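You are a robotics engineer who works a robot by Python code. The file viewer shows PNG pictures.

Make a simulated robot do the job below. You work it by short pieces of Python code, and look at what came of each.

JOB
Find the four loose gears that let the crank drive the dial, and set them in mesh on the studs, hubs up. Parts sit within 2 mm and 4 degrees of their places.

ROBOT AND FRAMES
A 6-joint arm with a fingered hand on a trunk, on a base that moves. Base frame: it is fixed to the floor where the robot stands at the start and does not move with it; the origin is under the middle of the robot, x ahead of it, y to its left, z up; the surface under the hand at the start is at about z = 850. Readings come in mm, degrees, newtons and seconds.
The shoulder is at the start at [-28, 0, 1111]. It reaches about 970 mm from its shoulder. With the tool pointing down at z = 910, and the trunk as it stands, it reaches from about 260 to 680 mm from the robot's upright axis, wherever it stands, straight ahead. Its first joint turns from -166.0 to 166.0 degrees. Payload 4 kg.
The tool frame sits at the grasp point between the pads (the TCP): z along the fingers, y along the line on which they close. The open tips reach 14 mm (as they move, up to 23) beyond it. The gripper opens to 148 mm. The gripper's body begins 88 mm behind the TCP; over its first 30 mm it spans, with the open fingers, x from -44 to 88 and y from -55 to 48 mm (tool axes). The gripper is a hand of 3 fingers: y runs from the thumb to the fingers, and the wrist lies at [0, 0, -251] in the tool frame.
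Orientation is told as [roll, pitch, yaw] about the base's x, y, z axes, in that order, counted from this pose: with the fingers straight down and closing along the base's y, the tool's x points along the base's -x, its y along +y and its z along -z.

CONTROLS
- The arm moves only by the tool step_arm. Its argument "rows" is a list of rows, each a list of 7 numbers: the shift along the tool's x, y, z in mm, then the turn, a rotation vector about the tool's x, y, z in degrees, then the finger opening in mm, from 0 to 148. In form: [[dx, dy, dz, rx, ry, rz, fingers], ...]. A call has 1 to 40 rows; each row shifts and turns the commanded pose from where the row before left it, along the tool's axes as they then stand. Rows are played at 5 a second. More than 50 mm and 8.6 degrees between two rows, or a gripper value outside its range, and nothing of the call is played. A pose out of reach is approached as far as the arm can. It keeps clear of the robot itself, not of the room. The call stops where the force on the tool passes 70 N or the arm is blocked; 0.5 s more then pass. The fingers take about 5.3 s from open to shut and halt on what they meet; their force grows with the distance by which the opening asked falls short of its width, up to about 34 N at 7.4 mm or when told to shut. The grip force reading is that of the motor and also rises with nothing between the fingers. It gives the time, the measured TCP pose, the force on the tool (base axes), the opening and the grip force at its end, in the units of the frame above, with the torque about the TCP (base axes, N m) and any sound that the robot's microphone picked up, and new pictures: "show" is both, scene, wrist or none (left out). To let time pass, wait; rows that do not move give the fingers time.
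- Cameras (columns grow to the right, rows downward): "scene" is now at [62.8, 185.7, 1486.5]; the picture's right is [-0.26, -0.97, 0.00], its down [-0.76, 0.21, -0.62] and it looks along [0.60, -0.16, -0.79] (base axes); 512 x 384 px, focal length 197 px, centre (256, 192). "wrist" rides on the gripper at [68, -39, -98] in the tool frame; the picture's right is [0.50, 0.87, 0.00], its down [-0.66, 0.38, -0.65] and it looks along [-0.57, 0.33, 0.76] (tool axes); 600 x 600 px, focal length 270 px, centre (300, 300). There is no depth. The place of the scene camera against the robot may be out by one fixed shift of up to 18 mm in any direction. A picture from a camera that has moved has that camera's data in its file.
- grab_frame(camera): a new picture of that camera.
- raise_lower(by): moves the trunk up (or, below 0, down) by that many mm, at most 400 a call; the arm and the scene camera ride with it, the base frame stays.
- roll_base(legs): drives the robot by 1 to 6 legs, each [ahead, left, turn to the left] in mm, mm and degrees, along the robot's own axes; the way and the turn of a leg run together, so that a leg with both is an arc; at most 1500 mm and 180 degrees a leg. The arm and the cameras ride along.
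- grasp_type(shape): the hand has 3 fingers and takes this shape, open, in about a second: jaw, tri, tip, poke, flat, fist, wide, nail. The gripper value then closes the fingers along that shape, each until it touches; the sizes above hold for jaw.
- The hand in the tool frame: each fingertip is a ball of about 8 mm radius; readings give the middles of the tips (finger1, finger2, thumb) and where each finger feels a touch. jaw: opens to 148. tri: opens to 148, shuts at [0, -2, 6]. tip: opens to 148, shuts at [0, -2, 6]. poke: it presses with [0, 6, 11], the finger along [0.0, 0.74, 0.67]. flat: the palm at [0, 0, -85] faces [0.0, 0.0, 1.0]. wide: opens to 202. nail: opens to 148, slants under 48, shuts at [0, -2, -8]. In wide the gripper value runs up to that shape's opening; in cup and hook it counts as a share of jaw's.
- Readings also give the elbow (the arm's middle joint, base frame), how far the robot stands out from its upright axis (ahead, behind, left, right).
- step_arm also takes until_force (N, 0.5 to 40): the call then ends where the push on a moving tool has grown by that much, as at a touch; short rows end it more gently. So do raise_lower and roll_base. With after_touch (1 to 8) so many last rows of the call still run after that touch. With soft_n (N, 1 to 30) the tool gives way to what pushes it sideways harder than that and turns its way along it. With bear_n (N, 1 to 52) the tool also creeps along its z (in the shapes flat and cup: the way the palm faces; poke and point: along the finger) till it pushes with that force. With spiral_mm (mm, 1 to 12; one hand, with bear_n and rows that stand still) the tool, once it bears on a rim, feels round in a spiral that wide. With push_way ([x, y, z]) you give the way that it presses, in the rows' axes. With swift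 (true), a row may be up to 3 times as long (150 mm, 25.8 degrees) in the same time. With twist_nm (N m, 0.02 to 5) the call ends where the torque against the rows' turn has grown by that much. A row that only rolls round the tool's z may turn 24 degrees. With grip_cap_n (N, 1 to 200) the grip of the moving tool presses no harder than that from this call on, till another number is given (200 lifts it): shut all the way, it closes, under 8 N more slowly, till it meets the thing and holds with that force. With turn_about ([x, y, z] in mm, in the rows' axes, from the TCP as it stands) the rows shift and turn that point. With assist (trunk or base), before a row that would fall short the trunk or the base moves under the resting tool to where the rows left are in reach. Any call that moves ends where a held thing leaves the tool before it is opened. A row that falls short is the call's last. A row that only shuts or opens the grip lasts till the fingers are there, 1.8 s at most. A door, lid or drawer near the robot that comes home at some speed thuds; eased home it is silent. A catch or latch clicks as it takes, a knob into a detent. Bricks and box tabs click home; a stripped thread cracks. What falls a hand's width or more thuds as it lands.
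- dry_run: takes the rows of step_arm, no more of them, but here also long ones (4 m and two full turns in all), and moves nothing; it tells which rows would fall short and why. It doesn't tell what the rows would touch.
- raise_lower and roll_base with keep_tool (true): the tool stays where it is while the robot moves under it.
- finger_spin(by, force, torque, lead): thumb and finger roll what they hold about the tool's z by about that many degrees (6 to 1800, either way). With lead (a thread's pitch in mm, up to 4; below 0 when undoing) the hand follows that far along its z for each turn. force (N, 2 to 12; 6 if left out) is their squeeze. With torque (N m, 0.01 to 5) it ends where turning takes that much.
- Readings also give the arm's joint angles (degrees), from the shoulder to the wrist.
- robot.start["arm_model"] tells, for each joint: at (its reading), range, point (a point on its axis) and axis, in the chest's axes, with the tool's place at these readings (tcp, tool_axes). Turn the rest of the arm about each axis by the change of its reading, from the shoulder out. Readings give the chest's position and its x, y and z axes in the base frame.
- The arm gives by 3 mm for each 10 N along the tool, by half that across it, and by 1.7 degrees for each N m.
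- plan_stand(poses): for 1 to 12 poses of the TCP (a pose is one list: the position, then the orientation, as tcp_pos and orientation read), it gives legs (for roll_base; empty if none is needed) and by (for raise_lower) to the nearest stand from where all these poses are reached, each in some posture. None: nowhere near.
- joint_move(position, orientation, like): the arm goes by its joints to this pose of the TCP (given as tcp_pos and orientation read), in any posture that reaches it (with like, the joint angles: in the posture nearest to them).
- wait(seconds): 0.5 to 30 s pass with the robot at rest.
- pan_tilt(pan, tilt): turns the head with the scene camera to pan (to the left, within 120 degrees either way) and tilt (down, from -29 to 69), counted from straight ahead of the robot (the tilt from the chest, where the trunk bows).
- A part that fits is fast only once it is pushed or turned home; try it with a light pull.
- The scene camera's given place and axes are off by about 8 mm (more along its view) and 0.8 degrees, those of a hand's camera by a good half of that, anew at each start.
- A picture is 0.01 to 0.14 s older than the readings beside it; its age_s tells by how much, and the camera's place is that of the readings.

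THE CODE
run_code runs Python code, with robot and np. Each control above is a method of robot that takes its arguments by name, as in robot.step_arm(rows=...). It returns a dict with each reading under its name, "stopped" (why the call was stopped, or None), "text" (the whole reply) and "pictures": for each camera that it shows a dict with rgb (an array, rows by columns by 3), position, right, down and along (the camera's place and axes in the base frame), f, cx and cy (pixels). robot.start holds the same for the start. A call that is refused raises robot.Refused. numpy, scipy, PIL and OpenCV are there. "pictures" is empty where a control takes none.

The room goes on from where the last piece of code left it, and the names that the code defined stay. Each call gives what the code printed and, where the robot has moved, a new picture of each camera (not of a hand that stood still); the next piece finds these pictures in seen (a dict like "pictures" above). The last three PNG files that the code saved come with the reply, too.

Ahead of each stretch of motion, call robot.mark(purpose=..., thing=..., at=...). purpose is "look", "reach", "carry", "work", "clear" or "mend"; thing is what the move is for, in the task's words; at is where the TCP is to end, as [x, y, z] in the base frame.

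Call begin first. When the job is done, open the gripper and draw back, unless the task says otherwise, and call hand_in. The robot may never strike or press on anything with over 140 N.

Request:
begin()

```text
The code runs in /workdir/runs/start0.
t: 0.0
tcp_pos: [318.9, 270.7, 1159.7]
orientation: [0.0, 0.0, 0.0]
contact_force: [0.1, -1.2, 0.3]
ft_torque: [-0.03, -0.02, 0.01]
finger_gap: 148.1
grip_force: 0.0
shape: jaw
fingertips: [[70.7, 40.9, 5.6], [-71.1, 40.9, 5.9], [0.7, -81.2, 6.5]]
joint angles: [-42.1, 2.9, 0.0, 97.5, -5.8, 73.4, -46.6]
elbow: [70.1, 38.2, 1473.3]
trunk travel left (down, up): [-262.0, 55.0]
robot x, y, heading: [1.4, 3.0, -0.1]
stands out: [401.0, 287.0, 350.0, 260.0]
chest position: [-56.3, 0.0, 1115.0]
chest axes: [[0.9894, 0.0, -0.1452], [0.0, 1.0, 0.0], [0.1452, 0.0, 0.9894]]
head pan, tilt: [-15.2, 51.8]
at 0 s; pictures: scene, wrist
```

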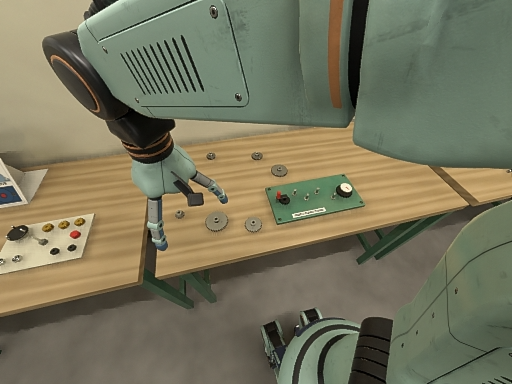

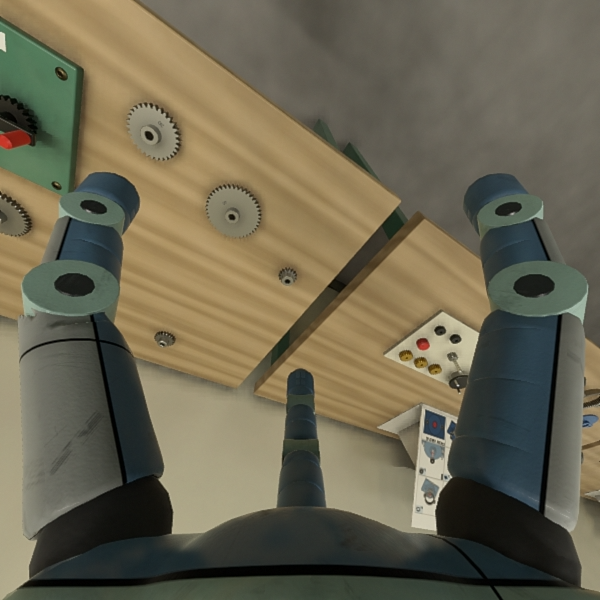

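```python
from PIL import Image
import cv2, json
S=robot.start
print(S.keys())
for k,v in S['pictures'].items():
    print(k,{a:b for a,b in v.items() if a!='rgb'})
print(S['arm_model'])
def crop(p,box,s,name):
    im=Image.fromarray(p['rgb'] if isinstance(p,dict) else p).crop(box)
    im=im.resize((int(im.width*s),int(im.height*s)),Image.BICUBIC); im.save(name)
crop(S['pictures']['scene'],(160,135,380,255),6,'a.png')
crop(S['pictures']['wrist'],(0,0,320,380),3,'b.png')
```

```text
dict_keys(['stopped', 'text', 't', 'tcp_pos', 'orientation', 'contact_force', 'ft_torque', 'finger_gap', 'grip_force', 'shape', 'fingertips', 'joint angles', 'elbow', 'trunk travel left (down, up)', 'robot x, y, heading', 'stands out', 'chest position', 'chest axes', 'head pan, tilt', 'pictures', 'arm_model'])
scene {'position': array([  62.8,  185.7, 1486.5]), 'right': array([-0.2618, -0.9651,  0.    ]), 'down': array([-0.7588,  0.2059, -0.618 ]), 'along': array([ 0.5964, -0.1618, -0.7862]), 'f': 197.0, 'cx': 256.0, 'cy': 192.0, 'age_s': 0.036}
wrist {'position': array([ 249.9,  232. , 1258. ]), 'right': array([-0.5016,  0.8652, -0.0016]), 'down': array([0.654 , 0.3804, 0.654 ]), 'along': array([ 0.5664,  0.3269, -0.7565]), 'f': 269.8, 'cx': 300.0, 'cy': 300.0, 'age_s': 0.028}
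{'at': [-42.07, 2.9, 0.0, 97.51, -5.83, 73.44, -46.56], 'range': [[-164.0, 164.0], [-84.0, 118.0], [0.0, 0.0], [2.0, 147.0], [-164.0, 164.0], [-115.0, 115.0], [-172.0, 172.0]], 'point': [[30.0, 0.0, -167.5], [30.0, 0.0, 0.0], [34.2, 3.8, 112.2], [72.3, 38.2, 372.0], [158.1, 115.6, 389.4], [329.7, 270.5, 346.9], [339.9, 270.5, 277.7]], 'axis': [[0.0, 0.0, -1.0], [-0.6701, 0.7423, 0.0], [0.0, 0.0, 0.0], [-0.6701, 0.7423, 0.0], [0.7301, 0.6591, -0.1807], [-0.6802, 0.7261, -0.0999], [0.1454, 0.0001, -0.9894]], 'slides': [False, False, False, False, False, False, False], 'tcp': [366.1, 270.5, 98.9], 'tool_axes': [[-0.9894, 0.0001, -0.1454], [0.0, 1.0, 0.0001], [0.1454, 0.0001, -0.9894]]}
at 0 s; pictures: a.png, b.png
```

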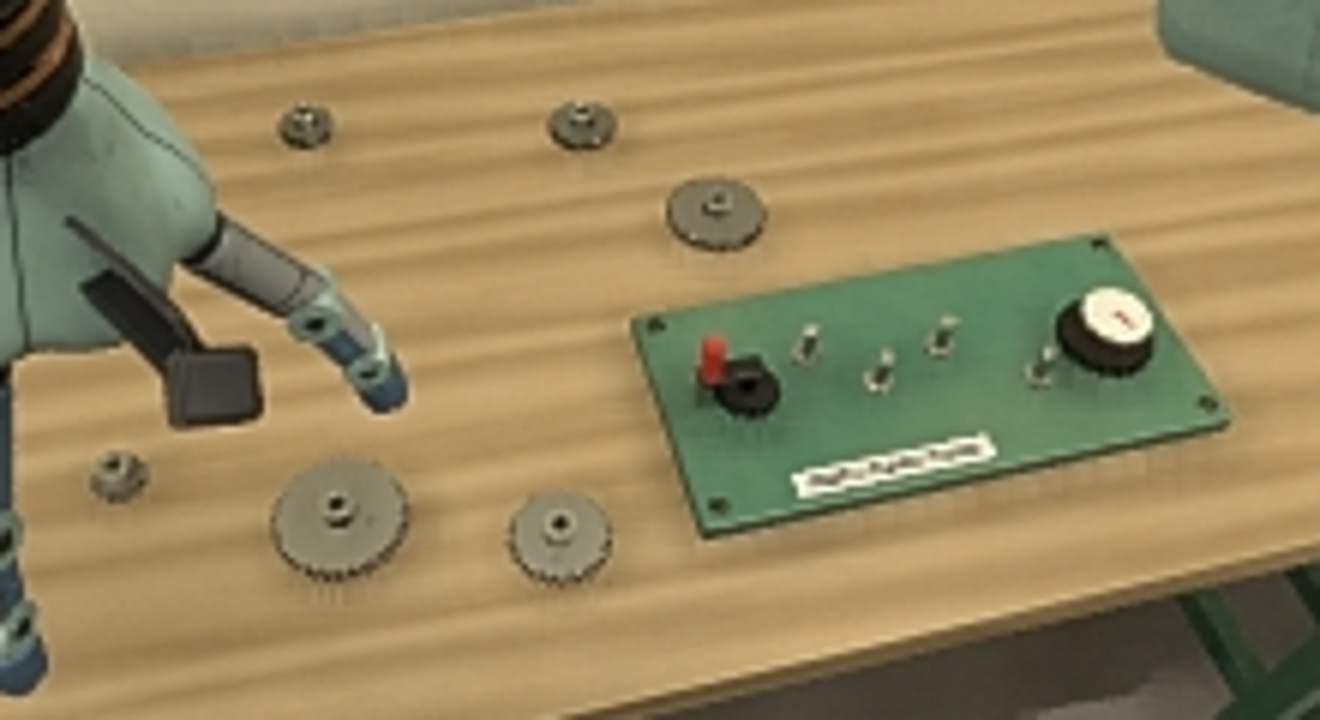

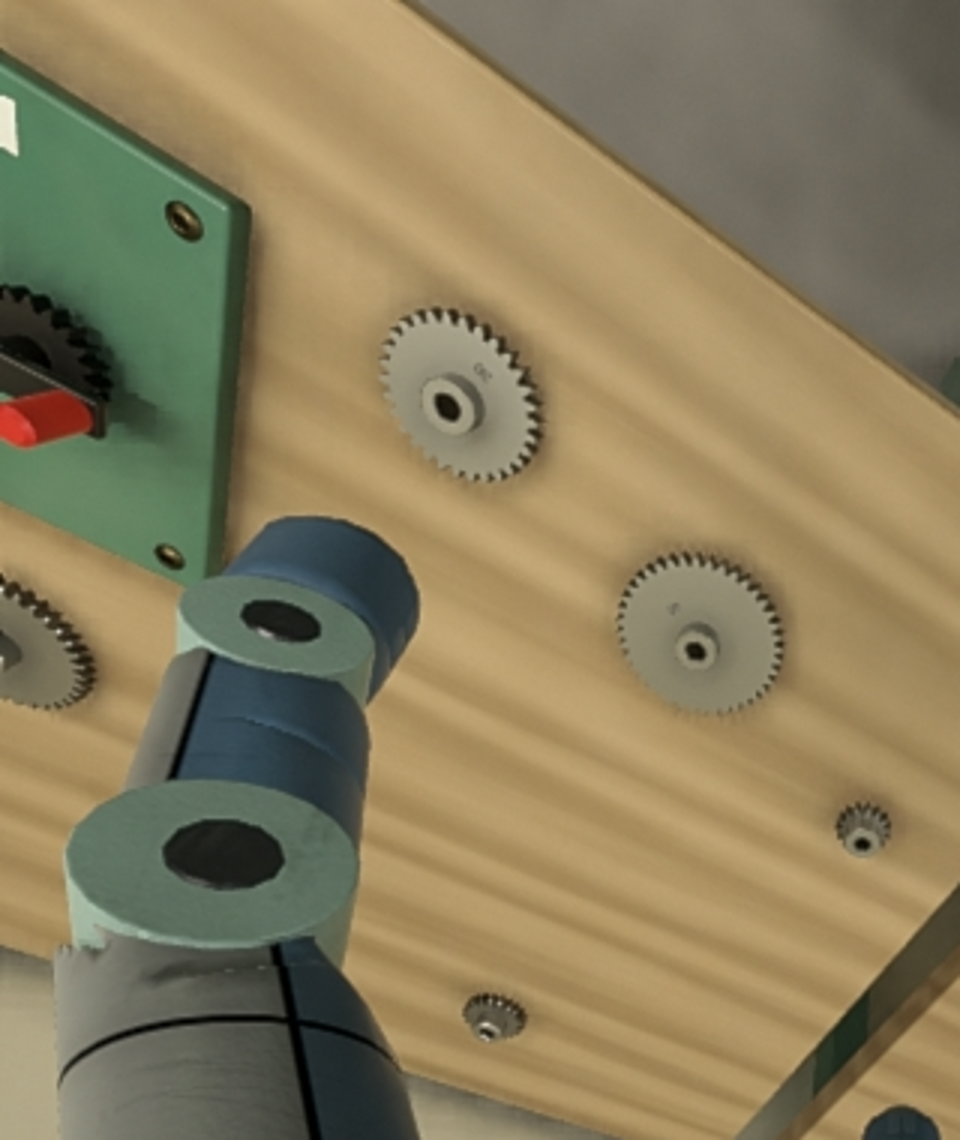

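```python
def ray(p,u,v):
    d=np.array(p['along'])+(u-p['cx'])/p['f']*np.array(p['right'])+(v-p['cy'])/p['f']*np.array(p['down'])
    return np.array(p['position'],float),d/np.linalg.norm(d)
def bp(p,u,v,z):
    o,d=ray(p,u,v); return o+d*(z-o[2])/d[2]
def proj(p,X):
    X=np.asarray(X,float)-np.array(p['position'])
    z=X@np.array(p['along'])
    return np.stack([p['cx']+p['f']*(X@np.array(p['right']))/z,p['cy']+p['f']*(X@np.array(p['down']))/z],-1)
def tri(obs):
    A=np.zeros((3,3));b=np.zeros(3)
    for p,u,v in obs:
        o,d=ray(p,u,v);M=np.eye(3)-np.outer(d,d);A+=M;b+=M@o
    X=np.linalg.solve(A,b)
    return X,[np.round(proj(p,X)-[u,v],1) for p,u,v in obs]
np.set_printoptions(precision=2,suppress=True)
sc=S['pictures']['scene'];w0=S['pictures']['wrist']
pts={'g15':(119,478),'g40':(340,518),'g30':(560,537),'g20':(305,127),'g25':(582,125),'g35':(716,212),'crank':(748,390),'s1':(806,354),'s2':(878,382),'s3':(940,346),'s4':(1039,376),'dial':(1105,338),'c1':(633,318),'c2':(1107,235),'c3':(1230,420),'c4':(704,531)}
for k,(u,v) in pts.items():
    print(k,bp(sc,160+u/6,135+v/6,858))
for k,a,b in [('g30',(560,523),(447,406)),('g40',(337,504),(695,651)),('g15',(114,463),(862,844)),('g20',(303,110),(486,1033))]:
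    print(k,tri([(sc,160+a[0]/6,135+a[1]/6),(w0,b[0]/3,b[1]/3)]))
def ortho(p,x0,x1,y0,y1,z,s,name=None):
    # picture: up = +x, left = +y
    xs=x1-(np.arange(int((x1-x0)*s))+.5)/s; ys=y1-(np.arange(int((y1-y0)*s))+.5)/s
    X,Y=np.meshgrid(xs,ys,indexing='ij')
    uv=proj(p,np.stack([X,Y,np.full_like(X,z)],-1)).astype(np.float32)-0.5
    im=cv2.remap(p['rgb'],uv[...,0],uv[...,1],cv2.INTER_CUBIC)
    if name: Image.fromarray(im).save(name)
    return im
ortho(sc,300,800,-300,400,858,2,'a.png');
ortho(w0,300,800,-300,400,858,2,'b.png');
```

```text
g15 [510.23 358.   858.  ]
g40 [446.16 229.75 858.  ]
g30 [398.76 104.48 858.  ]
g20 [803.85 206.24 858.  ]
g25 [748.88  -5.35 858.  ]
g35 [630.58 -75.73 858.  ]
crank [471.44 -41.96 858.  ]
s1 [489.29 -89.9  858.  ]
s2 [ 455.13 -126.88  858.  ]
s3 [ 471.98 -179.71  858.  ]
s4 [ 431.8  -231.68  858.  ]
dial [ 448.99 -290.76  858.  ]
c1 [549.56  13.05 858.  ]
c2 [ 533.99 -342.74  858.  ]
c3 [ 367.92 -332.77  858.  ]
c4 [380.04  19.96 858.  ]
g30 (array([396.19, 104.78, 880.07]), [array([ 0. , -0.1]), array([ 0.2, -0.2])])
g40 (array([447.93, 228.71, 872.12]), [array([ 0.1, -0.1]), array([ 0.3, -0.1])])
g15 (array([509.73, 355.95, 875.39]), [array([-0., -0.]), array([-0. , -0.1])])
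g20 (array([796.82, 202.7 , 878.84]), [array([0.5, 0.3]), array([0.5, 1. ])])
at 0 s; pictures: a.png, b.png
```

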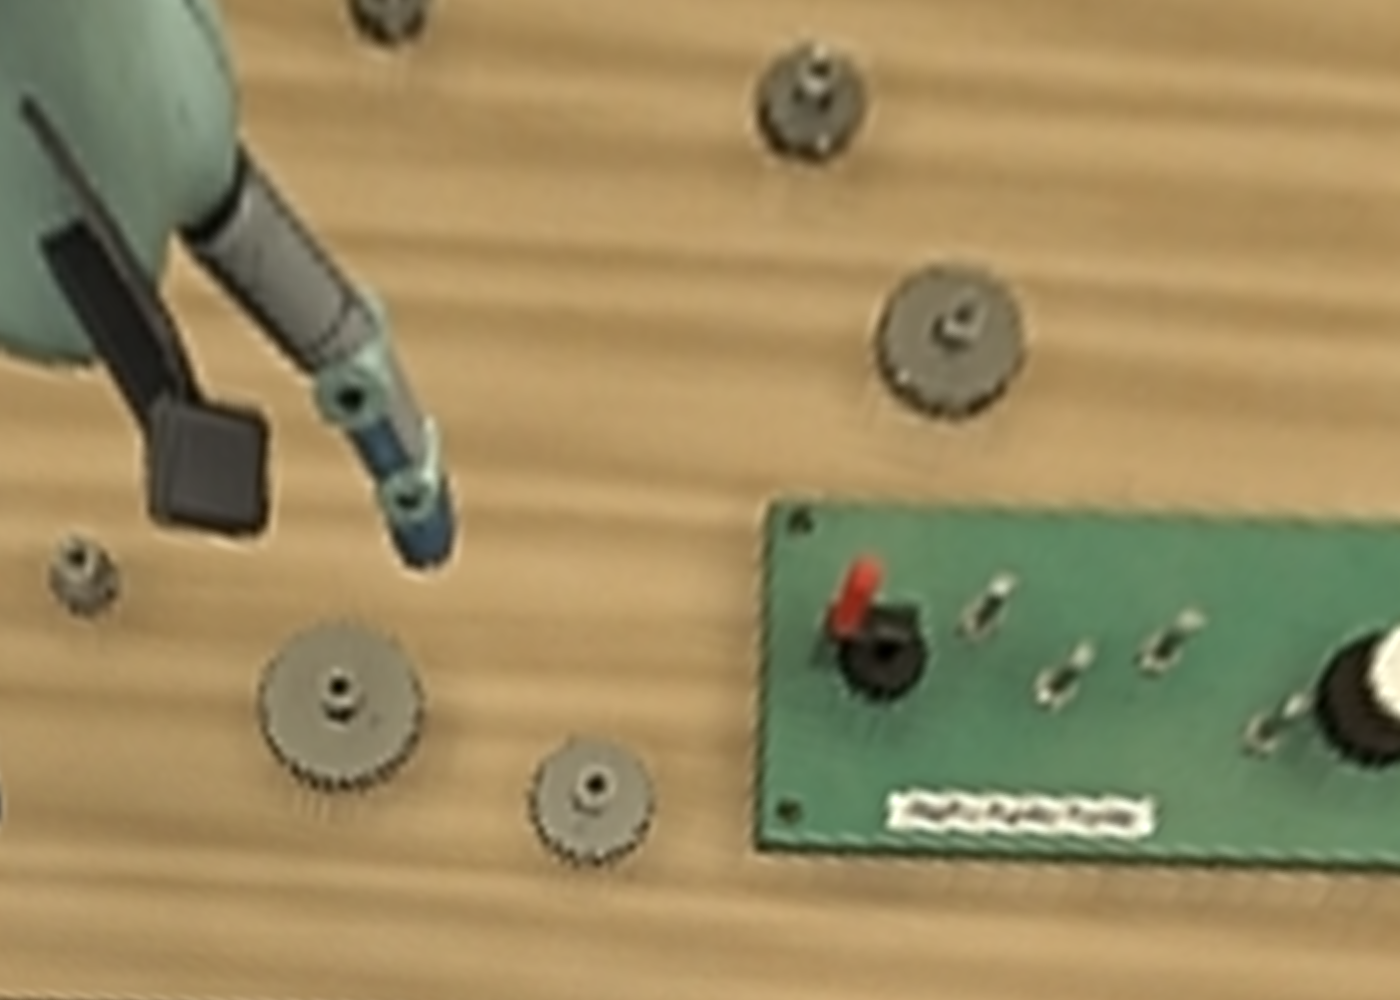

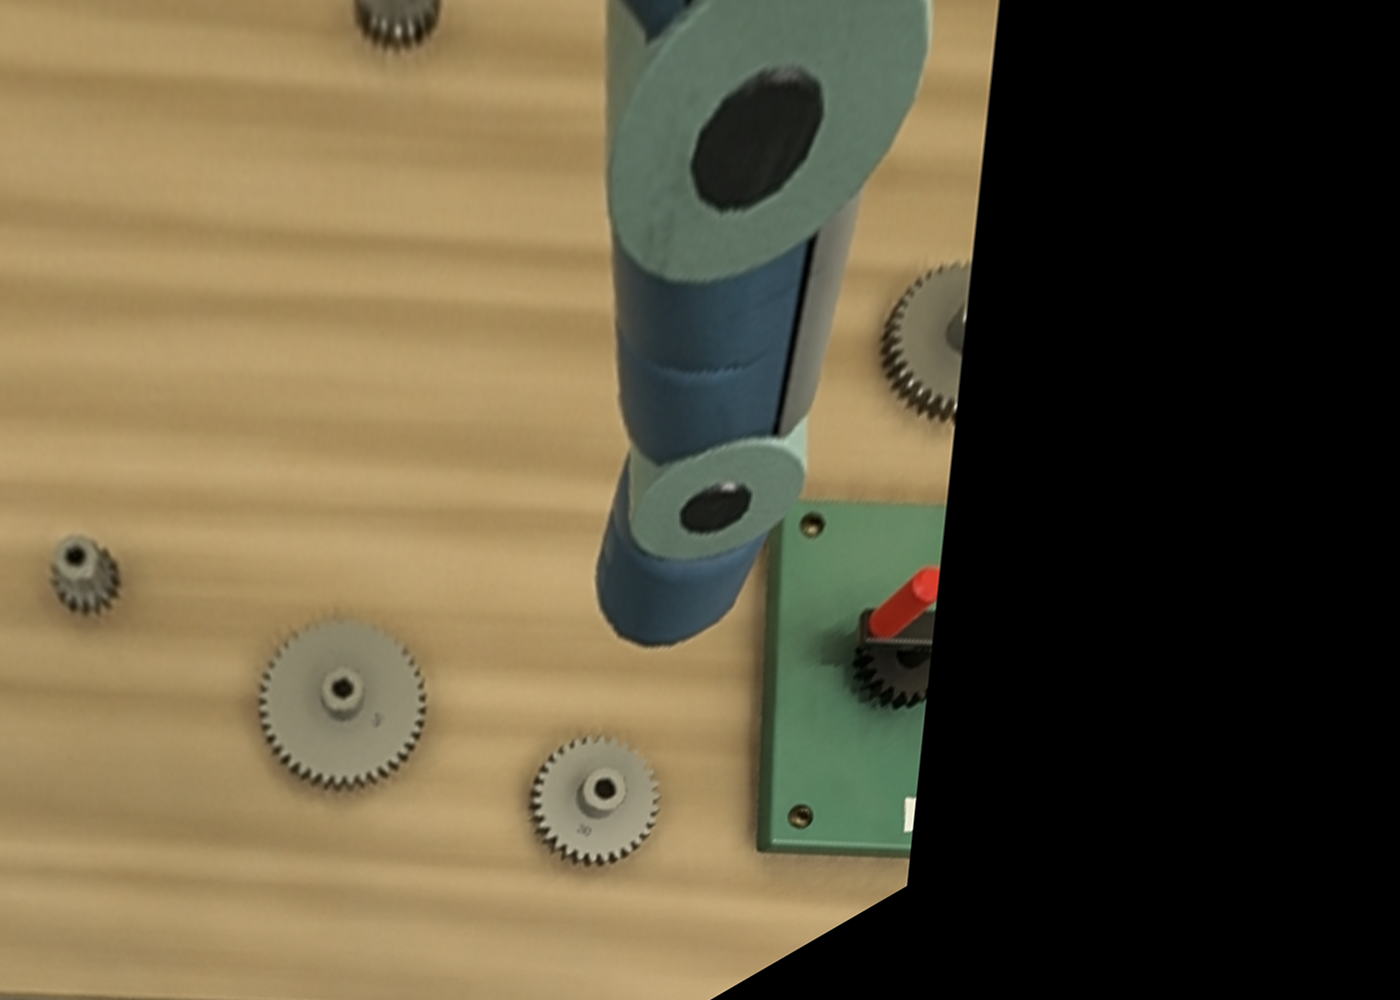

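```python
poses=[[749,-5,878,0,0,-30],[749,-5,960,0,0,-30],[630,-76,878,0,0,0],[510,357,878,0,0,0],[447,229,878,0,0,0],[486,-88,890,0,0,10],[452,-125,890,0,0,0],[468,-177,890,0,0,-30],[429,-228,890,0,0,-48],[429,-228,980,0,0,-48]]
print(robot.plan_stand(poses=poses))
print(robot.plan_stand(poses=poses[2:]))
crop(sc,(255,165,375,230),10,'a.png')
crop(sc,(130,200,512,384),3.5,'b.png')
for n,(u,v,z) in {'legL':(190,305,0),'legL2':(213,300,0),'legR':(360,263,0),'wheel':(270,324,100),'wheel2':(310,310,100),'edge1':(157,278,850),'edge2':(470,203,850),'body':(325,320,500)}.items(): print(n,bp(sc,u,v,z))
```

```text
{'stopped': None, 'text': 'legs: [[225.0, 0.0, 0.0]]\nby: -100.0', 'legs': [[225.0, 0.0, 0.0]], 'by': -100.0, 'pictures': {}}
{'stopped': None, 'text': 'legs: [[75.0, 0.0, 0.0]]\nby: 0.0', 'legs': [[75.0, 0.0, 0.0]], 'by': 0.0, 'pictures': {}}
legL [387.1  550.11   0.  ]
legL2 [376.69 399.41   0.  ]
legR [ 334.95 -694.01    0.  ]
wheel [142.92  78.94 100.  ]
wheel2 [ 146.88 -177.62  100.  ]
edge1 [301.92 434.69 850.  ]
edge2 [ 271.92 -743.94  850.  ]
body [  72.5  -118.33  500.  ]
at 0 s; pictures: scene, wrist, a.png, b.png
```

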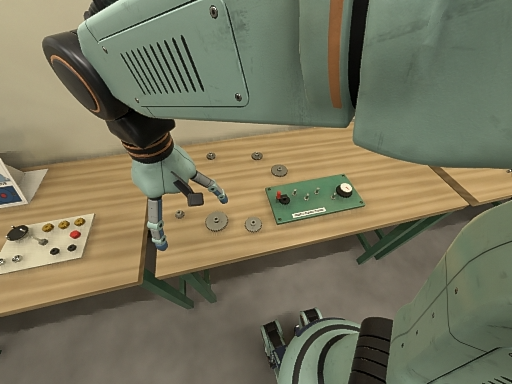

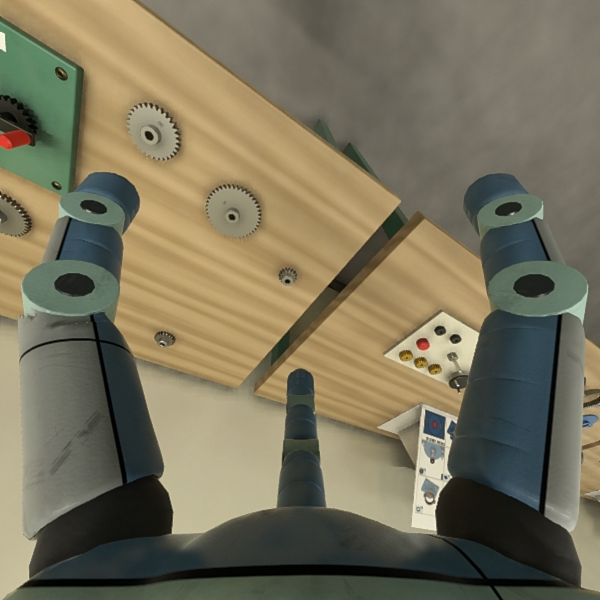

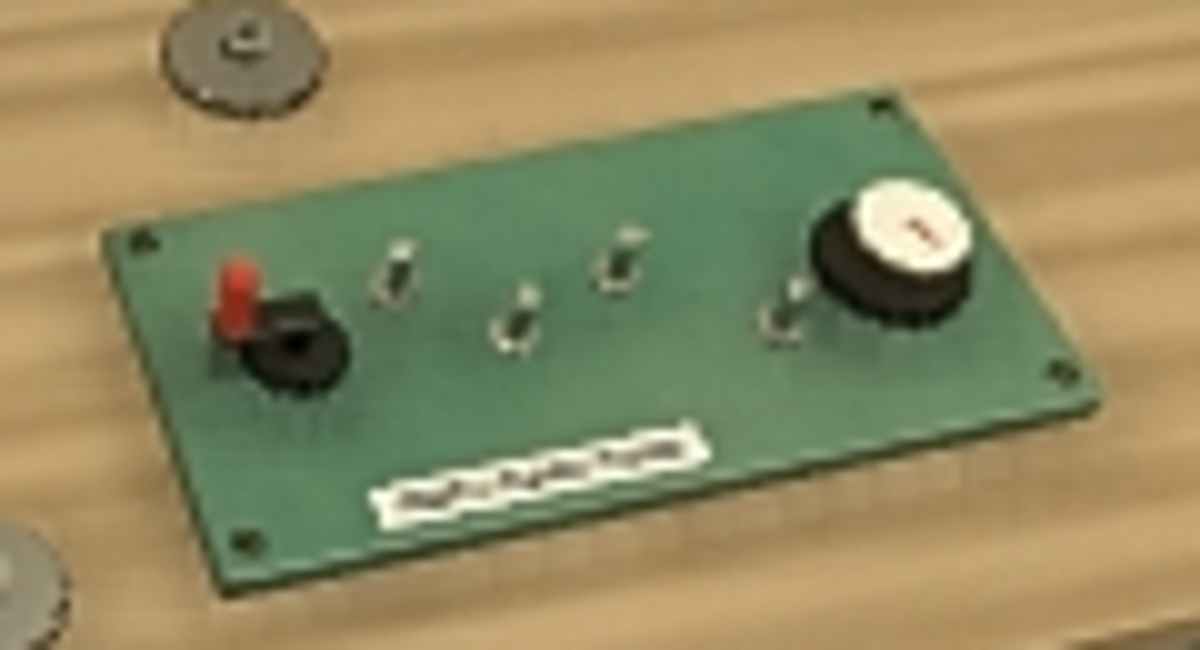

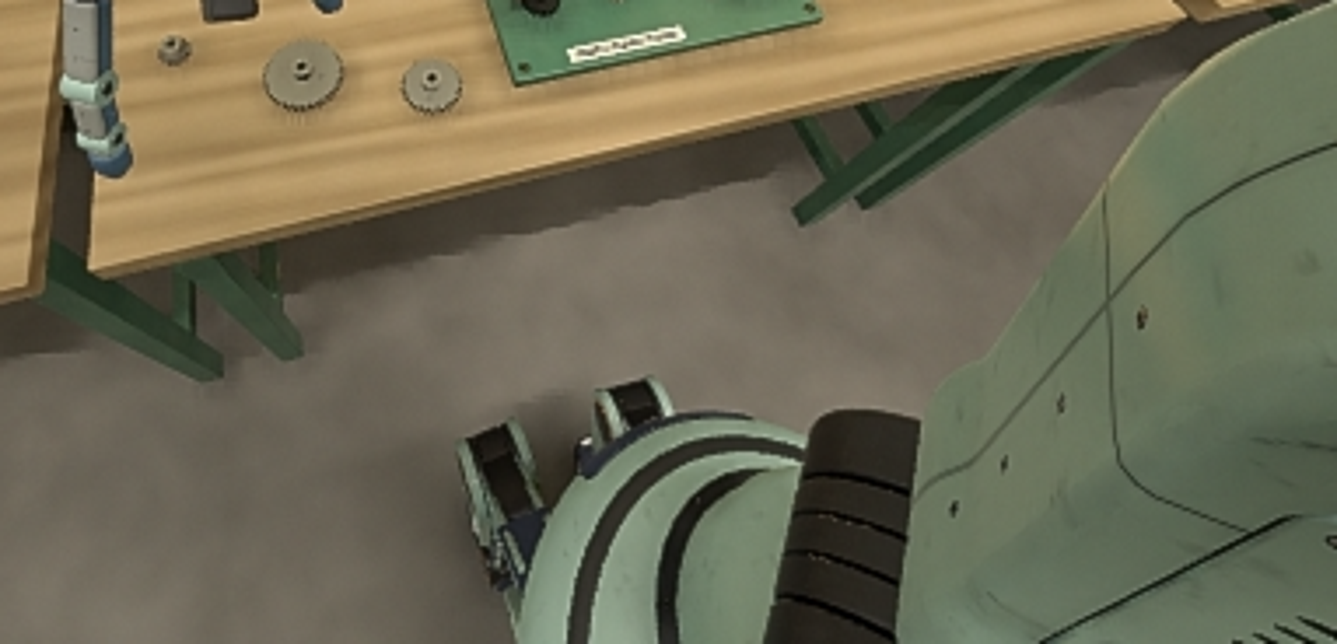

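```python
from scipy.spatial.transform import Rotation as Rot
R0=np.diag([-1.,1,-1])
def Rof(o): return Rot.from_euler('xyz',o,degrees=True).as_matrix()@R0
def row(p0,Ra,p1,Rb,g):
    return [float(x) for x in list(Ra.T@(np.array(p1)-np.array(p0)))+list(Rot.from_matrix(Ra.T@Rb).as_rotvec(degrees=True))+[g]]
P=np.array(S['tcp_pos']);Rc=Rof(S['orientation'])
for b in (80,100,120,150):
    for t in ([749-b,-5,875],[749-b,-5,960],[510-b,357,875],[429-b,-228,885]):
        r=robot.dry_run(rows=[row(P,Rc,t,Rof([0,0,-30]),148)])
        print(b,t,r['text'])
```

```text
80 [669, -5, 875] every row is in reach
fingertips at the last pose, as now bent (base frame): [[628.0, 66.0, 869.0], [751.0, -5.0, 869.0], [628.0, -76.0, 869.0]]
80 [669, -5, 960] every row is in reach
fingertips at the last pose, as now bent (base frame): [[628.0, 66.0, 954.0], [751.0, -5.0, 954.0], [628.0, -76.0, 954.0]]
80 [430, 357, 875] every row is in reach
fingertips at the last pose, as now bent (base frame): [[389.0, 428.0, 869.0], [512.0, 357.0, 869.0], [389.0, 286.0, 869.0]]
80 [349, -228, 885] every row is in reach
fingertips at the last pose, as now bent (base frame): [[308.0, -157.0, 879.0], [431.0, -228.0, 879.0], [308.0, -299.0, 879.0]]
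100 [649, -5, 875] every row is in reach
fingertips at the last pose, as now bent (base frame): [[608.0, 66.0, 869.0], [731.0, -5.0, 869.0], [608.0, -76.0, 869.0]]
100 [649, -5, 960] every row is in reach
fingertips at the last pose, as now bent (base frame): [[608.0, 66.0, 954.0], [731.0, -5.0, 954.0], [608.0, -76.0, 954.0]]
100 [410, 357, 875] every row is in reach
fingertips at the last pose, as now bent (base frame): [[369.0, 428.0, 869.0], [492.0, 357.0, 869.0], [369.0, 286.0, 869.0]]
100 [329, -228, 885] every row is in reach
fingertips at the last pose, as now bent (base frame): [[288.0, -157.0, 879.0], [411.0, -228.0, 879.0], [288.0, -299.0, 879.0]]
120 [629, -5, 875] every row is in reach
fingertips at the last pose, as now bent (base frame): [[588.0, 66.0, 869.0], [711.0, -5.0, 869.0], [588.0, -76.0, 869.0]]
120 [629, -5, 960] every row is in reach
fingertips at the last pose, as now bent (base frame): [[588.0, 66.0, 954.0], [711.0, -5.0, 954.0], [588.0, -76.0, 954.0]]
120 [390, 357, 875] every row is in reach
fingertips at the last pose, as now bent (base frame): [[349.0, 428.0, 869.0], [472.0, 357.0, 869.0], [349.0, 286.0, 869.0]]
120 [309, -228, 885] every row is in reach
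fingertips at the last pose, as now bent (base frame): [[268.0, -157.0, 879.0], [391.0, -228.0, 879.0], [268.0, -299.0, 879.0]]
150 [599, -5, 875] every row is in reach
fingertips at the last pose, as now bent (base frame): [[558.0, 66.0, 869.0], [681.0, -5.0, 869.0], [558.0, -76.0, 869.0]]
150 [599, -5, 960] every row is in reach
fingertips at the last pose, as now bent (base frame): [[558.0, 66.0, 954.0], [681.0, -5.0, 954.0], [558.0, -76.0, 954.0]]
150 [360, 357, 875] every row is in reach
fingertips at the last pose, as now bent (base frame): [[319.0, 428.0, 869.0], [442.0, 357.0, 869.0], [319.0, 286.0, 869.0]]
150 [279, -228, 885] every row is in reach
fingertips at the last pose, as now bent (base frame): [[238.0, -157.0, 879.0], [361.0, -228.0, 879.0], [238.0, -299.0, 879.0]]
at 0 s; pictures: scene, wrist
```

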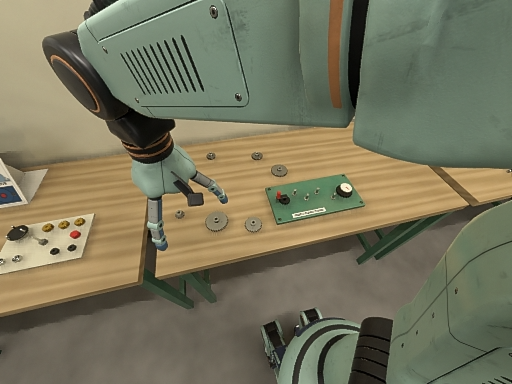

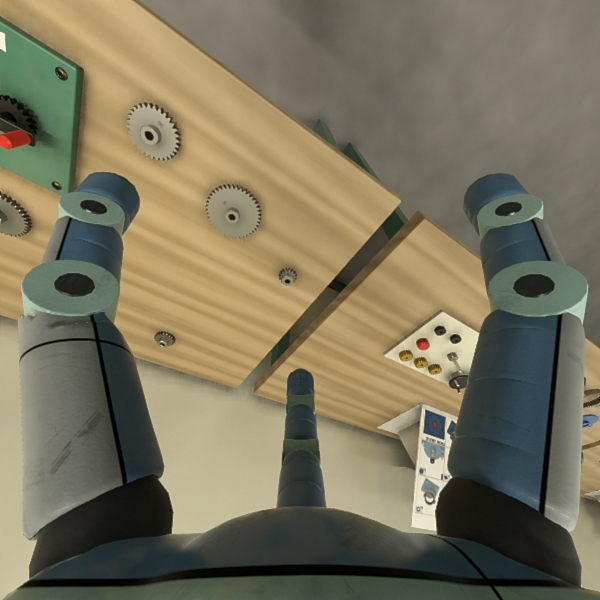

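```python
robot.mark(purpose="reach",thing="loose gears and studs",at=[429,271,1160])
r=robot.roll_base(legs=[[110,0,0]])
print(r['text'])
last=r
sc1=r['pictures']['scene']
w1=robot.grab_frame(camera='wrist')['pictures']['wrist']
crop(sc1,(260,190,400,270),9,'a.png')
crop(w1,(0,0,320,380),3,'b.png')
```

```text
t: 1.5
tcp_pos: [428.3, 270.8, 1159.7]
orientation: [0.0, 0.0, 0.1]
contact_force: [-0.1, 0.1, 0.3]
ft_torque: [0.01, 0.0, -0.03]
finger_gap: 148.1
grip_force: 0.1
shape: jaw
fingertips: [[70.7, 40.9, 5.6], [-71.1, 40.9, 5.9], [0.7, -81.2, 6.5]]
joint angles: [-42.1, 2.9, 0.0, 97.5, -5.8, 73.4, -46.6]
elbow: [173.6, 38.5, 1472.0]
trunk travel left (down, up): [-262.0, 55.0]
robot x, y, heading: [107.9, -1.2, -0.1]
stands out: [402.0, 286.0, 351.0, 260.0]
chest position: [51.7, 0.5, 1114.3]
chest axes: [[0.9893, 0.001, -0.1457], [-0.001, 1.0, 0.0], [0.1457, 0.0002, 0.9893]]
head pan, tilt: [-15.2, 51.8]
at 2 s; pictures: scene, wrist, a.png, b.png
```

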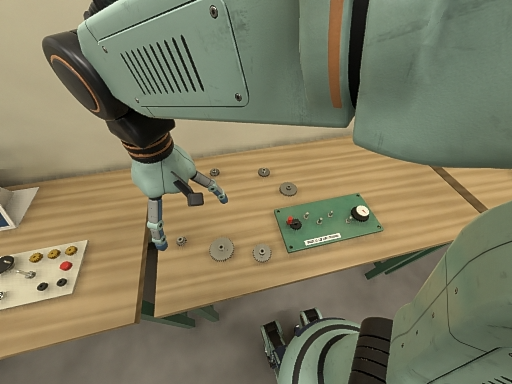

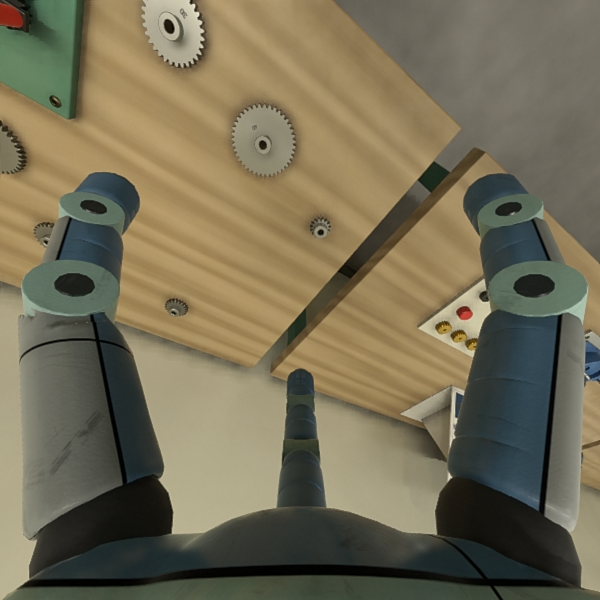

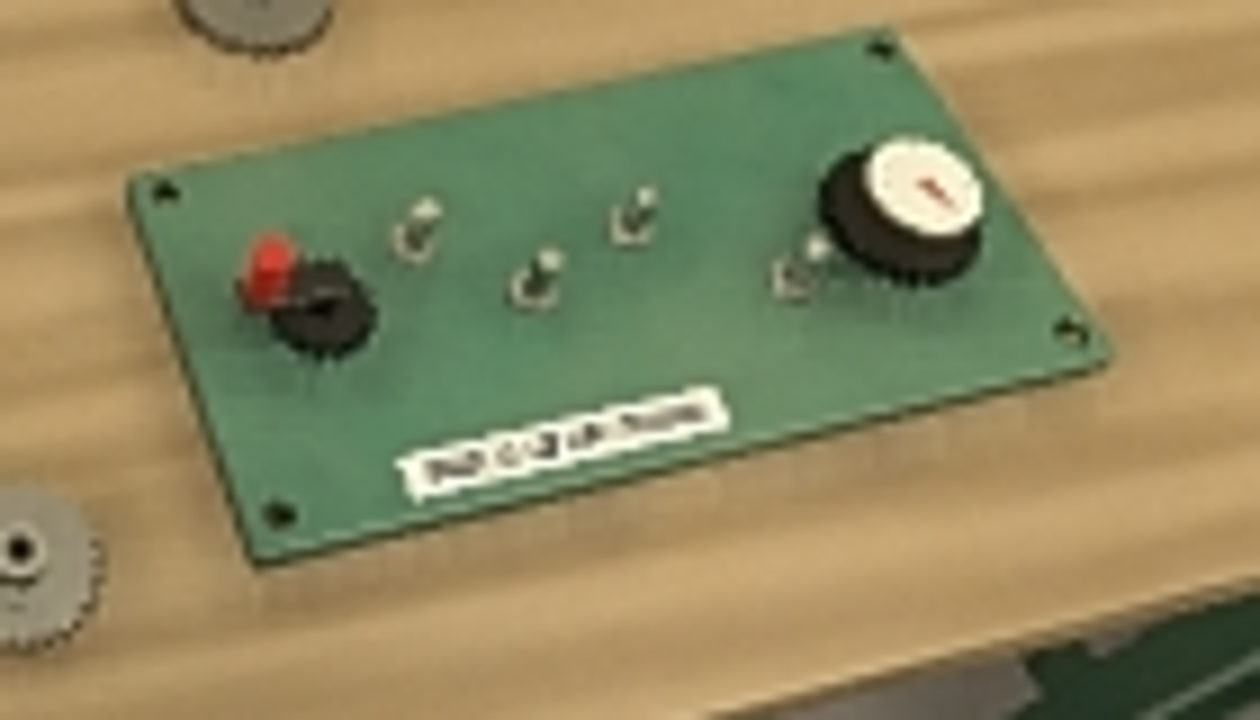

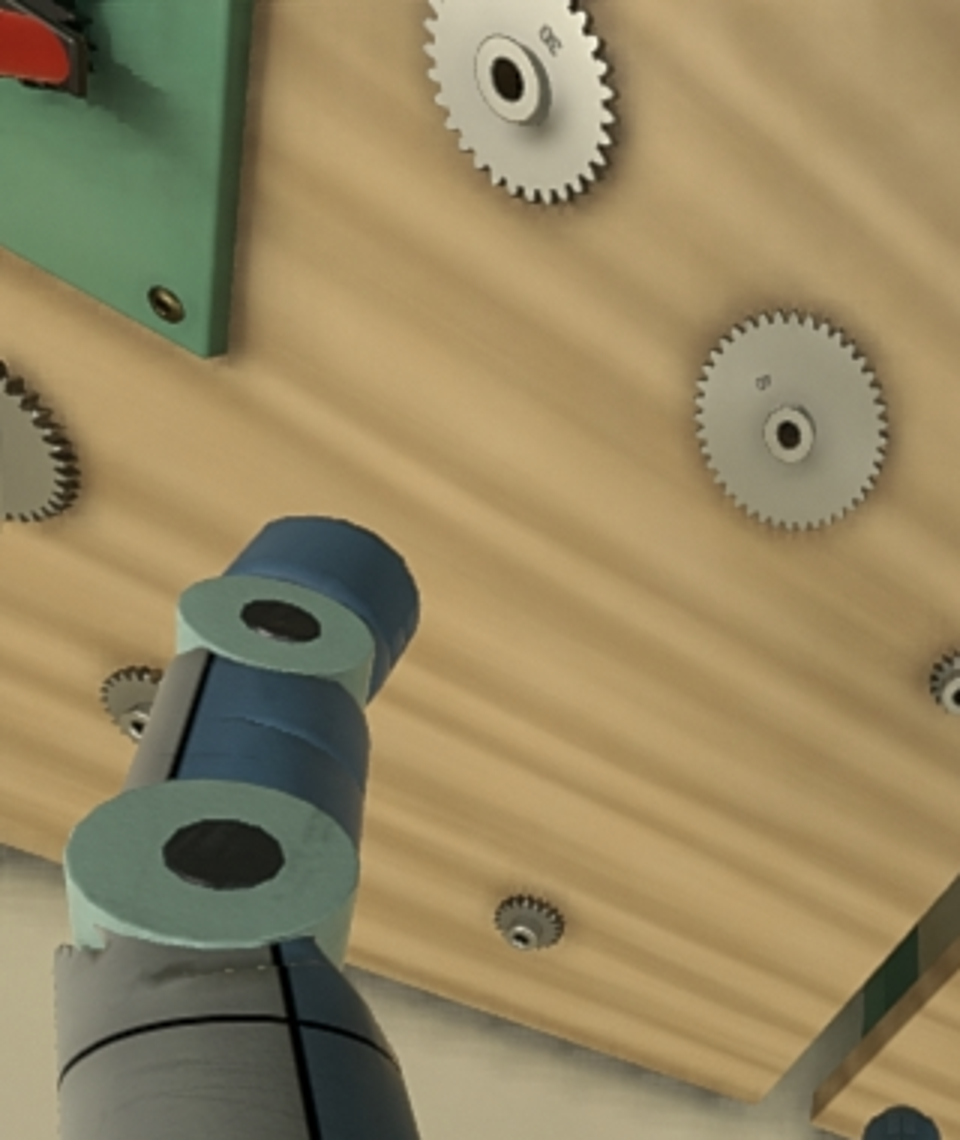

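```python
Rs=Rof(S['orientation']);Ps=np.array(S['tcp_pos'])
camt=Rs.T@(w0['position']-Ps); camR=Rs.T@np.stack([w0['right'],w0['down'],w0['along']],1)
print(camt,camR)
def vcam(p,o):
    R=Rof(o);C=R@camR
    return dict(position=np.array(p)+R@camt,right=C[:,0],down=C[:,1],along=C[:,2],f=269.8,cx=300,cy=300)
feat={'crank':(462,-37,872,22),'s1':(486,-88,863,6),'s2':(452,-125,863,6),'s3':(468,-177,863,6),'s4':(429,-228,863,6),'dial':(440,-280,872,32),'g35':(630,-76,858,37),'g25':(749,-5,858,27),'g20':(803,205,858,22)}
ims=[]
for p,o in [([490,-140,1000],[0,0,-20]),([480,-120,1010],[0,0,0]),([500,-150,1000],[0,0,-30])]:
    c=vcam(p,o);im=w1['rgb'].copy()
    for k,(x,y,z,rr) in feat.items():
        a=np.linspace(0,6.28,30);uv=proj(c,np.stack([x+rr*np.cos(a),y+rr*np.sin(a),z+0*a],1))
        cv2.polylines(im,[uv.astype(np.int32)],True,(255,0,0),2)
    ims.append(im)
Image.fromarray(np.hstack(ims)).save('a.png')
```

```text
[ 69.  -38.7 -98.3] [[ 0.5  -0.65 -0.57]
 [ 0.87  0.38  0.33]
 [ 0.   -0.65  0.76]]
at 2 s; pictures: a.png
```

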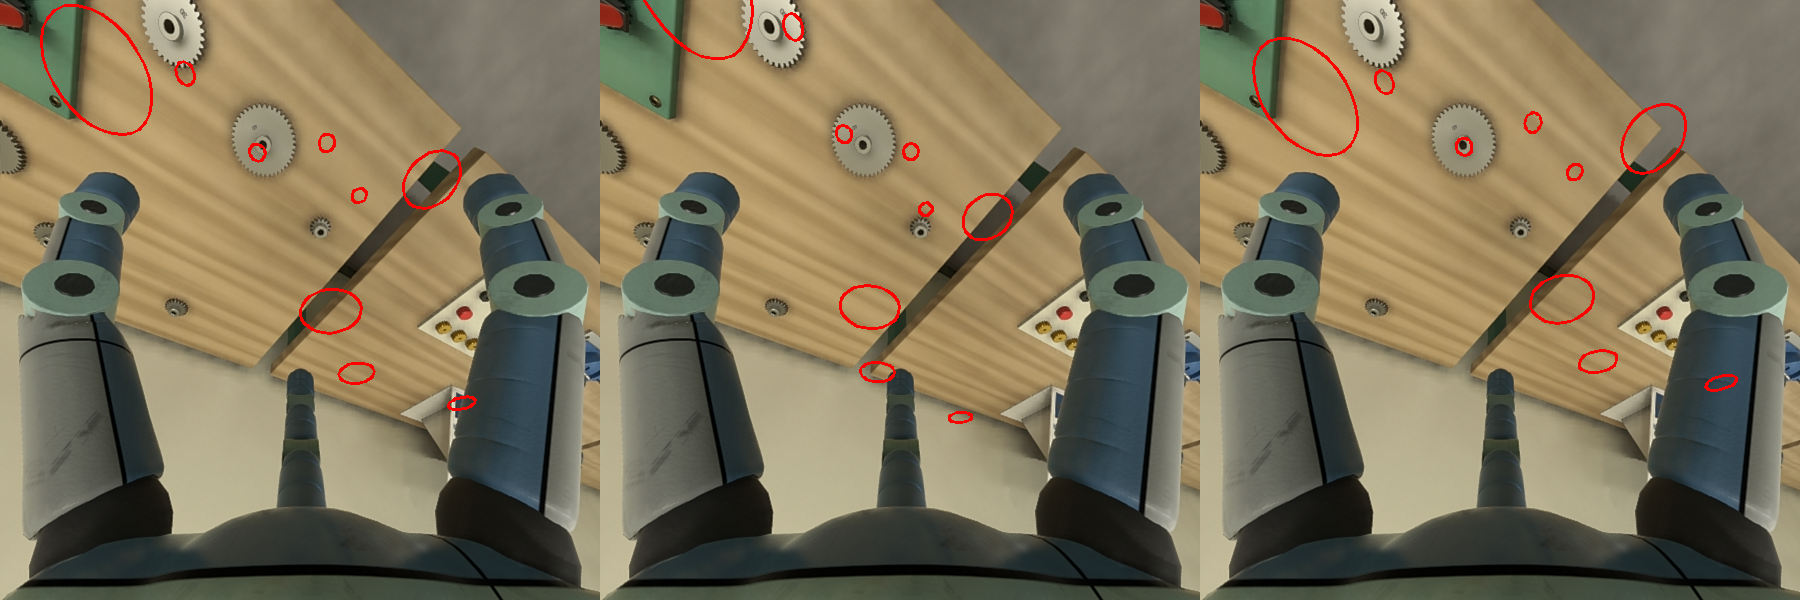

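```python
from scipy.spatial.transform import Slerp
from scipy.interpolate import PchipInterpolator
cmd={'p':np.array(last['tcp_pos'],float),'R':Rof(last['orientation']),'g':148.}
def mkrows(way,o=None,g=None,step=40,rstep=7,nmin=2):
    """smooth path from the commanded pose by Bezier control points 'way' (last = goal)"""
    way=np.atleast_2d(np.array(way,float));ctrl=np.vstack([cmd['p'],way])
    t=np.linspace(0,1,400);n=len(ctrl)-1
    from math import comb
    B=sum(comb(n,i)*((1-t)**(n-i)*t**i)[:,None]*ctrl[i] for i in range(n+1))
    s=np.r_[0,np.cumsum(np.linalg.norm(np.diff(B,axis=0),axis=1))];L=s[-1]
    R1=cmd['R'] if o is None else (Rof(o) if np.ndim(o)==1 else o)
    ang=np.degrees(Rot.from_matrix(cmd['R'].T@R1).magnitude())
    N=max(nmin,int(np.ceil(1.22*max(L/step,ang/rstep))))
    u=np.arange(1,N+1)/N;u=0.6*u+0.4*(3*u**2-2*u**3)
    sl=Slerp([0,1],Rot.from_matrix([cmd['R'],R1]))
    g1=cmd['g'] if g is None else g
    rows=[];p,R=cmd['p'],cmd['R']
    for x in u:
        x=min(x,1.)
        q=np.array([np.interp(x*L,s,B[:,k]) for k in range(3)]) if L>1e-6 else ctrl[-1]
        Rq=sl(x).as_matrix();rows.append(row(p,R,q,Rq,g1));p,R=q,Rq
    return rows,p,R,g1
log=[]
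def brief(r):
    print({k:r[k] for k in r if k in('stopped','t','tcp_pos','orientation','contact_force','ft_torque','finger_gap','grip_force','fingertips') or k not in S})
def go(way,o=None,g=None,step=40,rstep=7,nmin=2,show='both',**kw):
    global last
    rows,p,R,g1=mkrows(way,o,g,step,rstep,nmin)
    r=robot.step_arm(rows=rows,show=show,**kw) if show else robot.step_arm(rows=rows,**kw)
    cmd.update(p=p,R=R,g=g1)
    if r['stopped']: cmd.update(p=np.array(r['tcp_pos'],float),R=Rof(r['orientation']))
    last=r;log.append(r);brief(r);return r
robot.mark(purpose="reach",thing="35-tooth gear, passing over the studs",at=[495,-140,1000])
r2=go([[495,-140,1000]],[0,0,-25],step=48)
w2=r2['pictures']['wrist'];sc2=r2['pictures']['scene']
crop(w2,(0,0,600,400),2.5,'a.png')
ortho(w2,370,560,-340,20,872,4,'b.png');
```

```text
{'stopped': None, 't': 4.4, 'tcp_pos': [494.8, -142.3, 1000.3], 'orientation': [-0.1, 0.1, -25.1], 'contact_force': [-0.1, -0.1, -0.6], 'ft_torque': [-0.02, -0.01, 0.04], 'finger_gap': 148.1, 'grip_force': 0.0, 'fingertips': [[70.7, 40.9, 5.6], [-71.1, 40.9, 5.9], [0.7, -81.2, 6.5]], "joints allow a turn about the tool's z of": [260.0, -80.0]}
at 4 s; pictures: scene, wrist, a.png, b.png
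```

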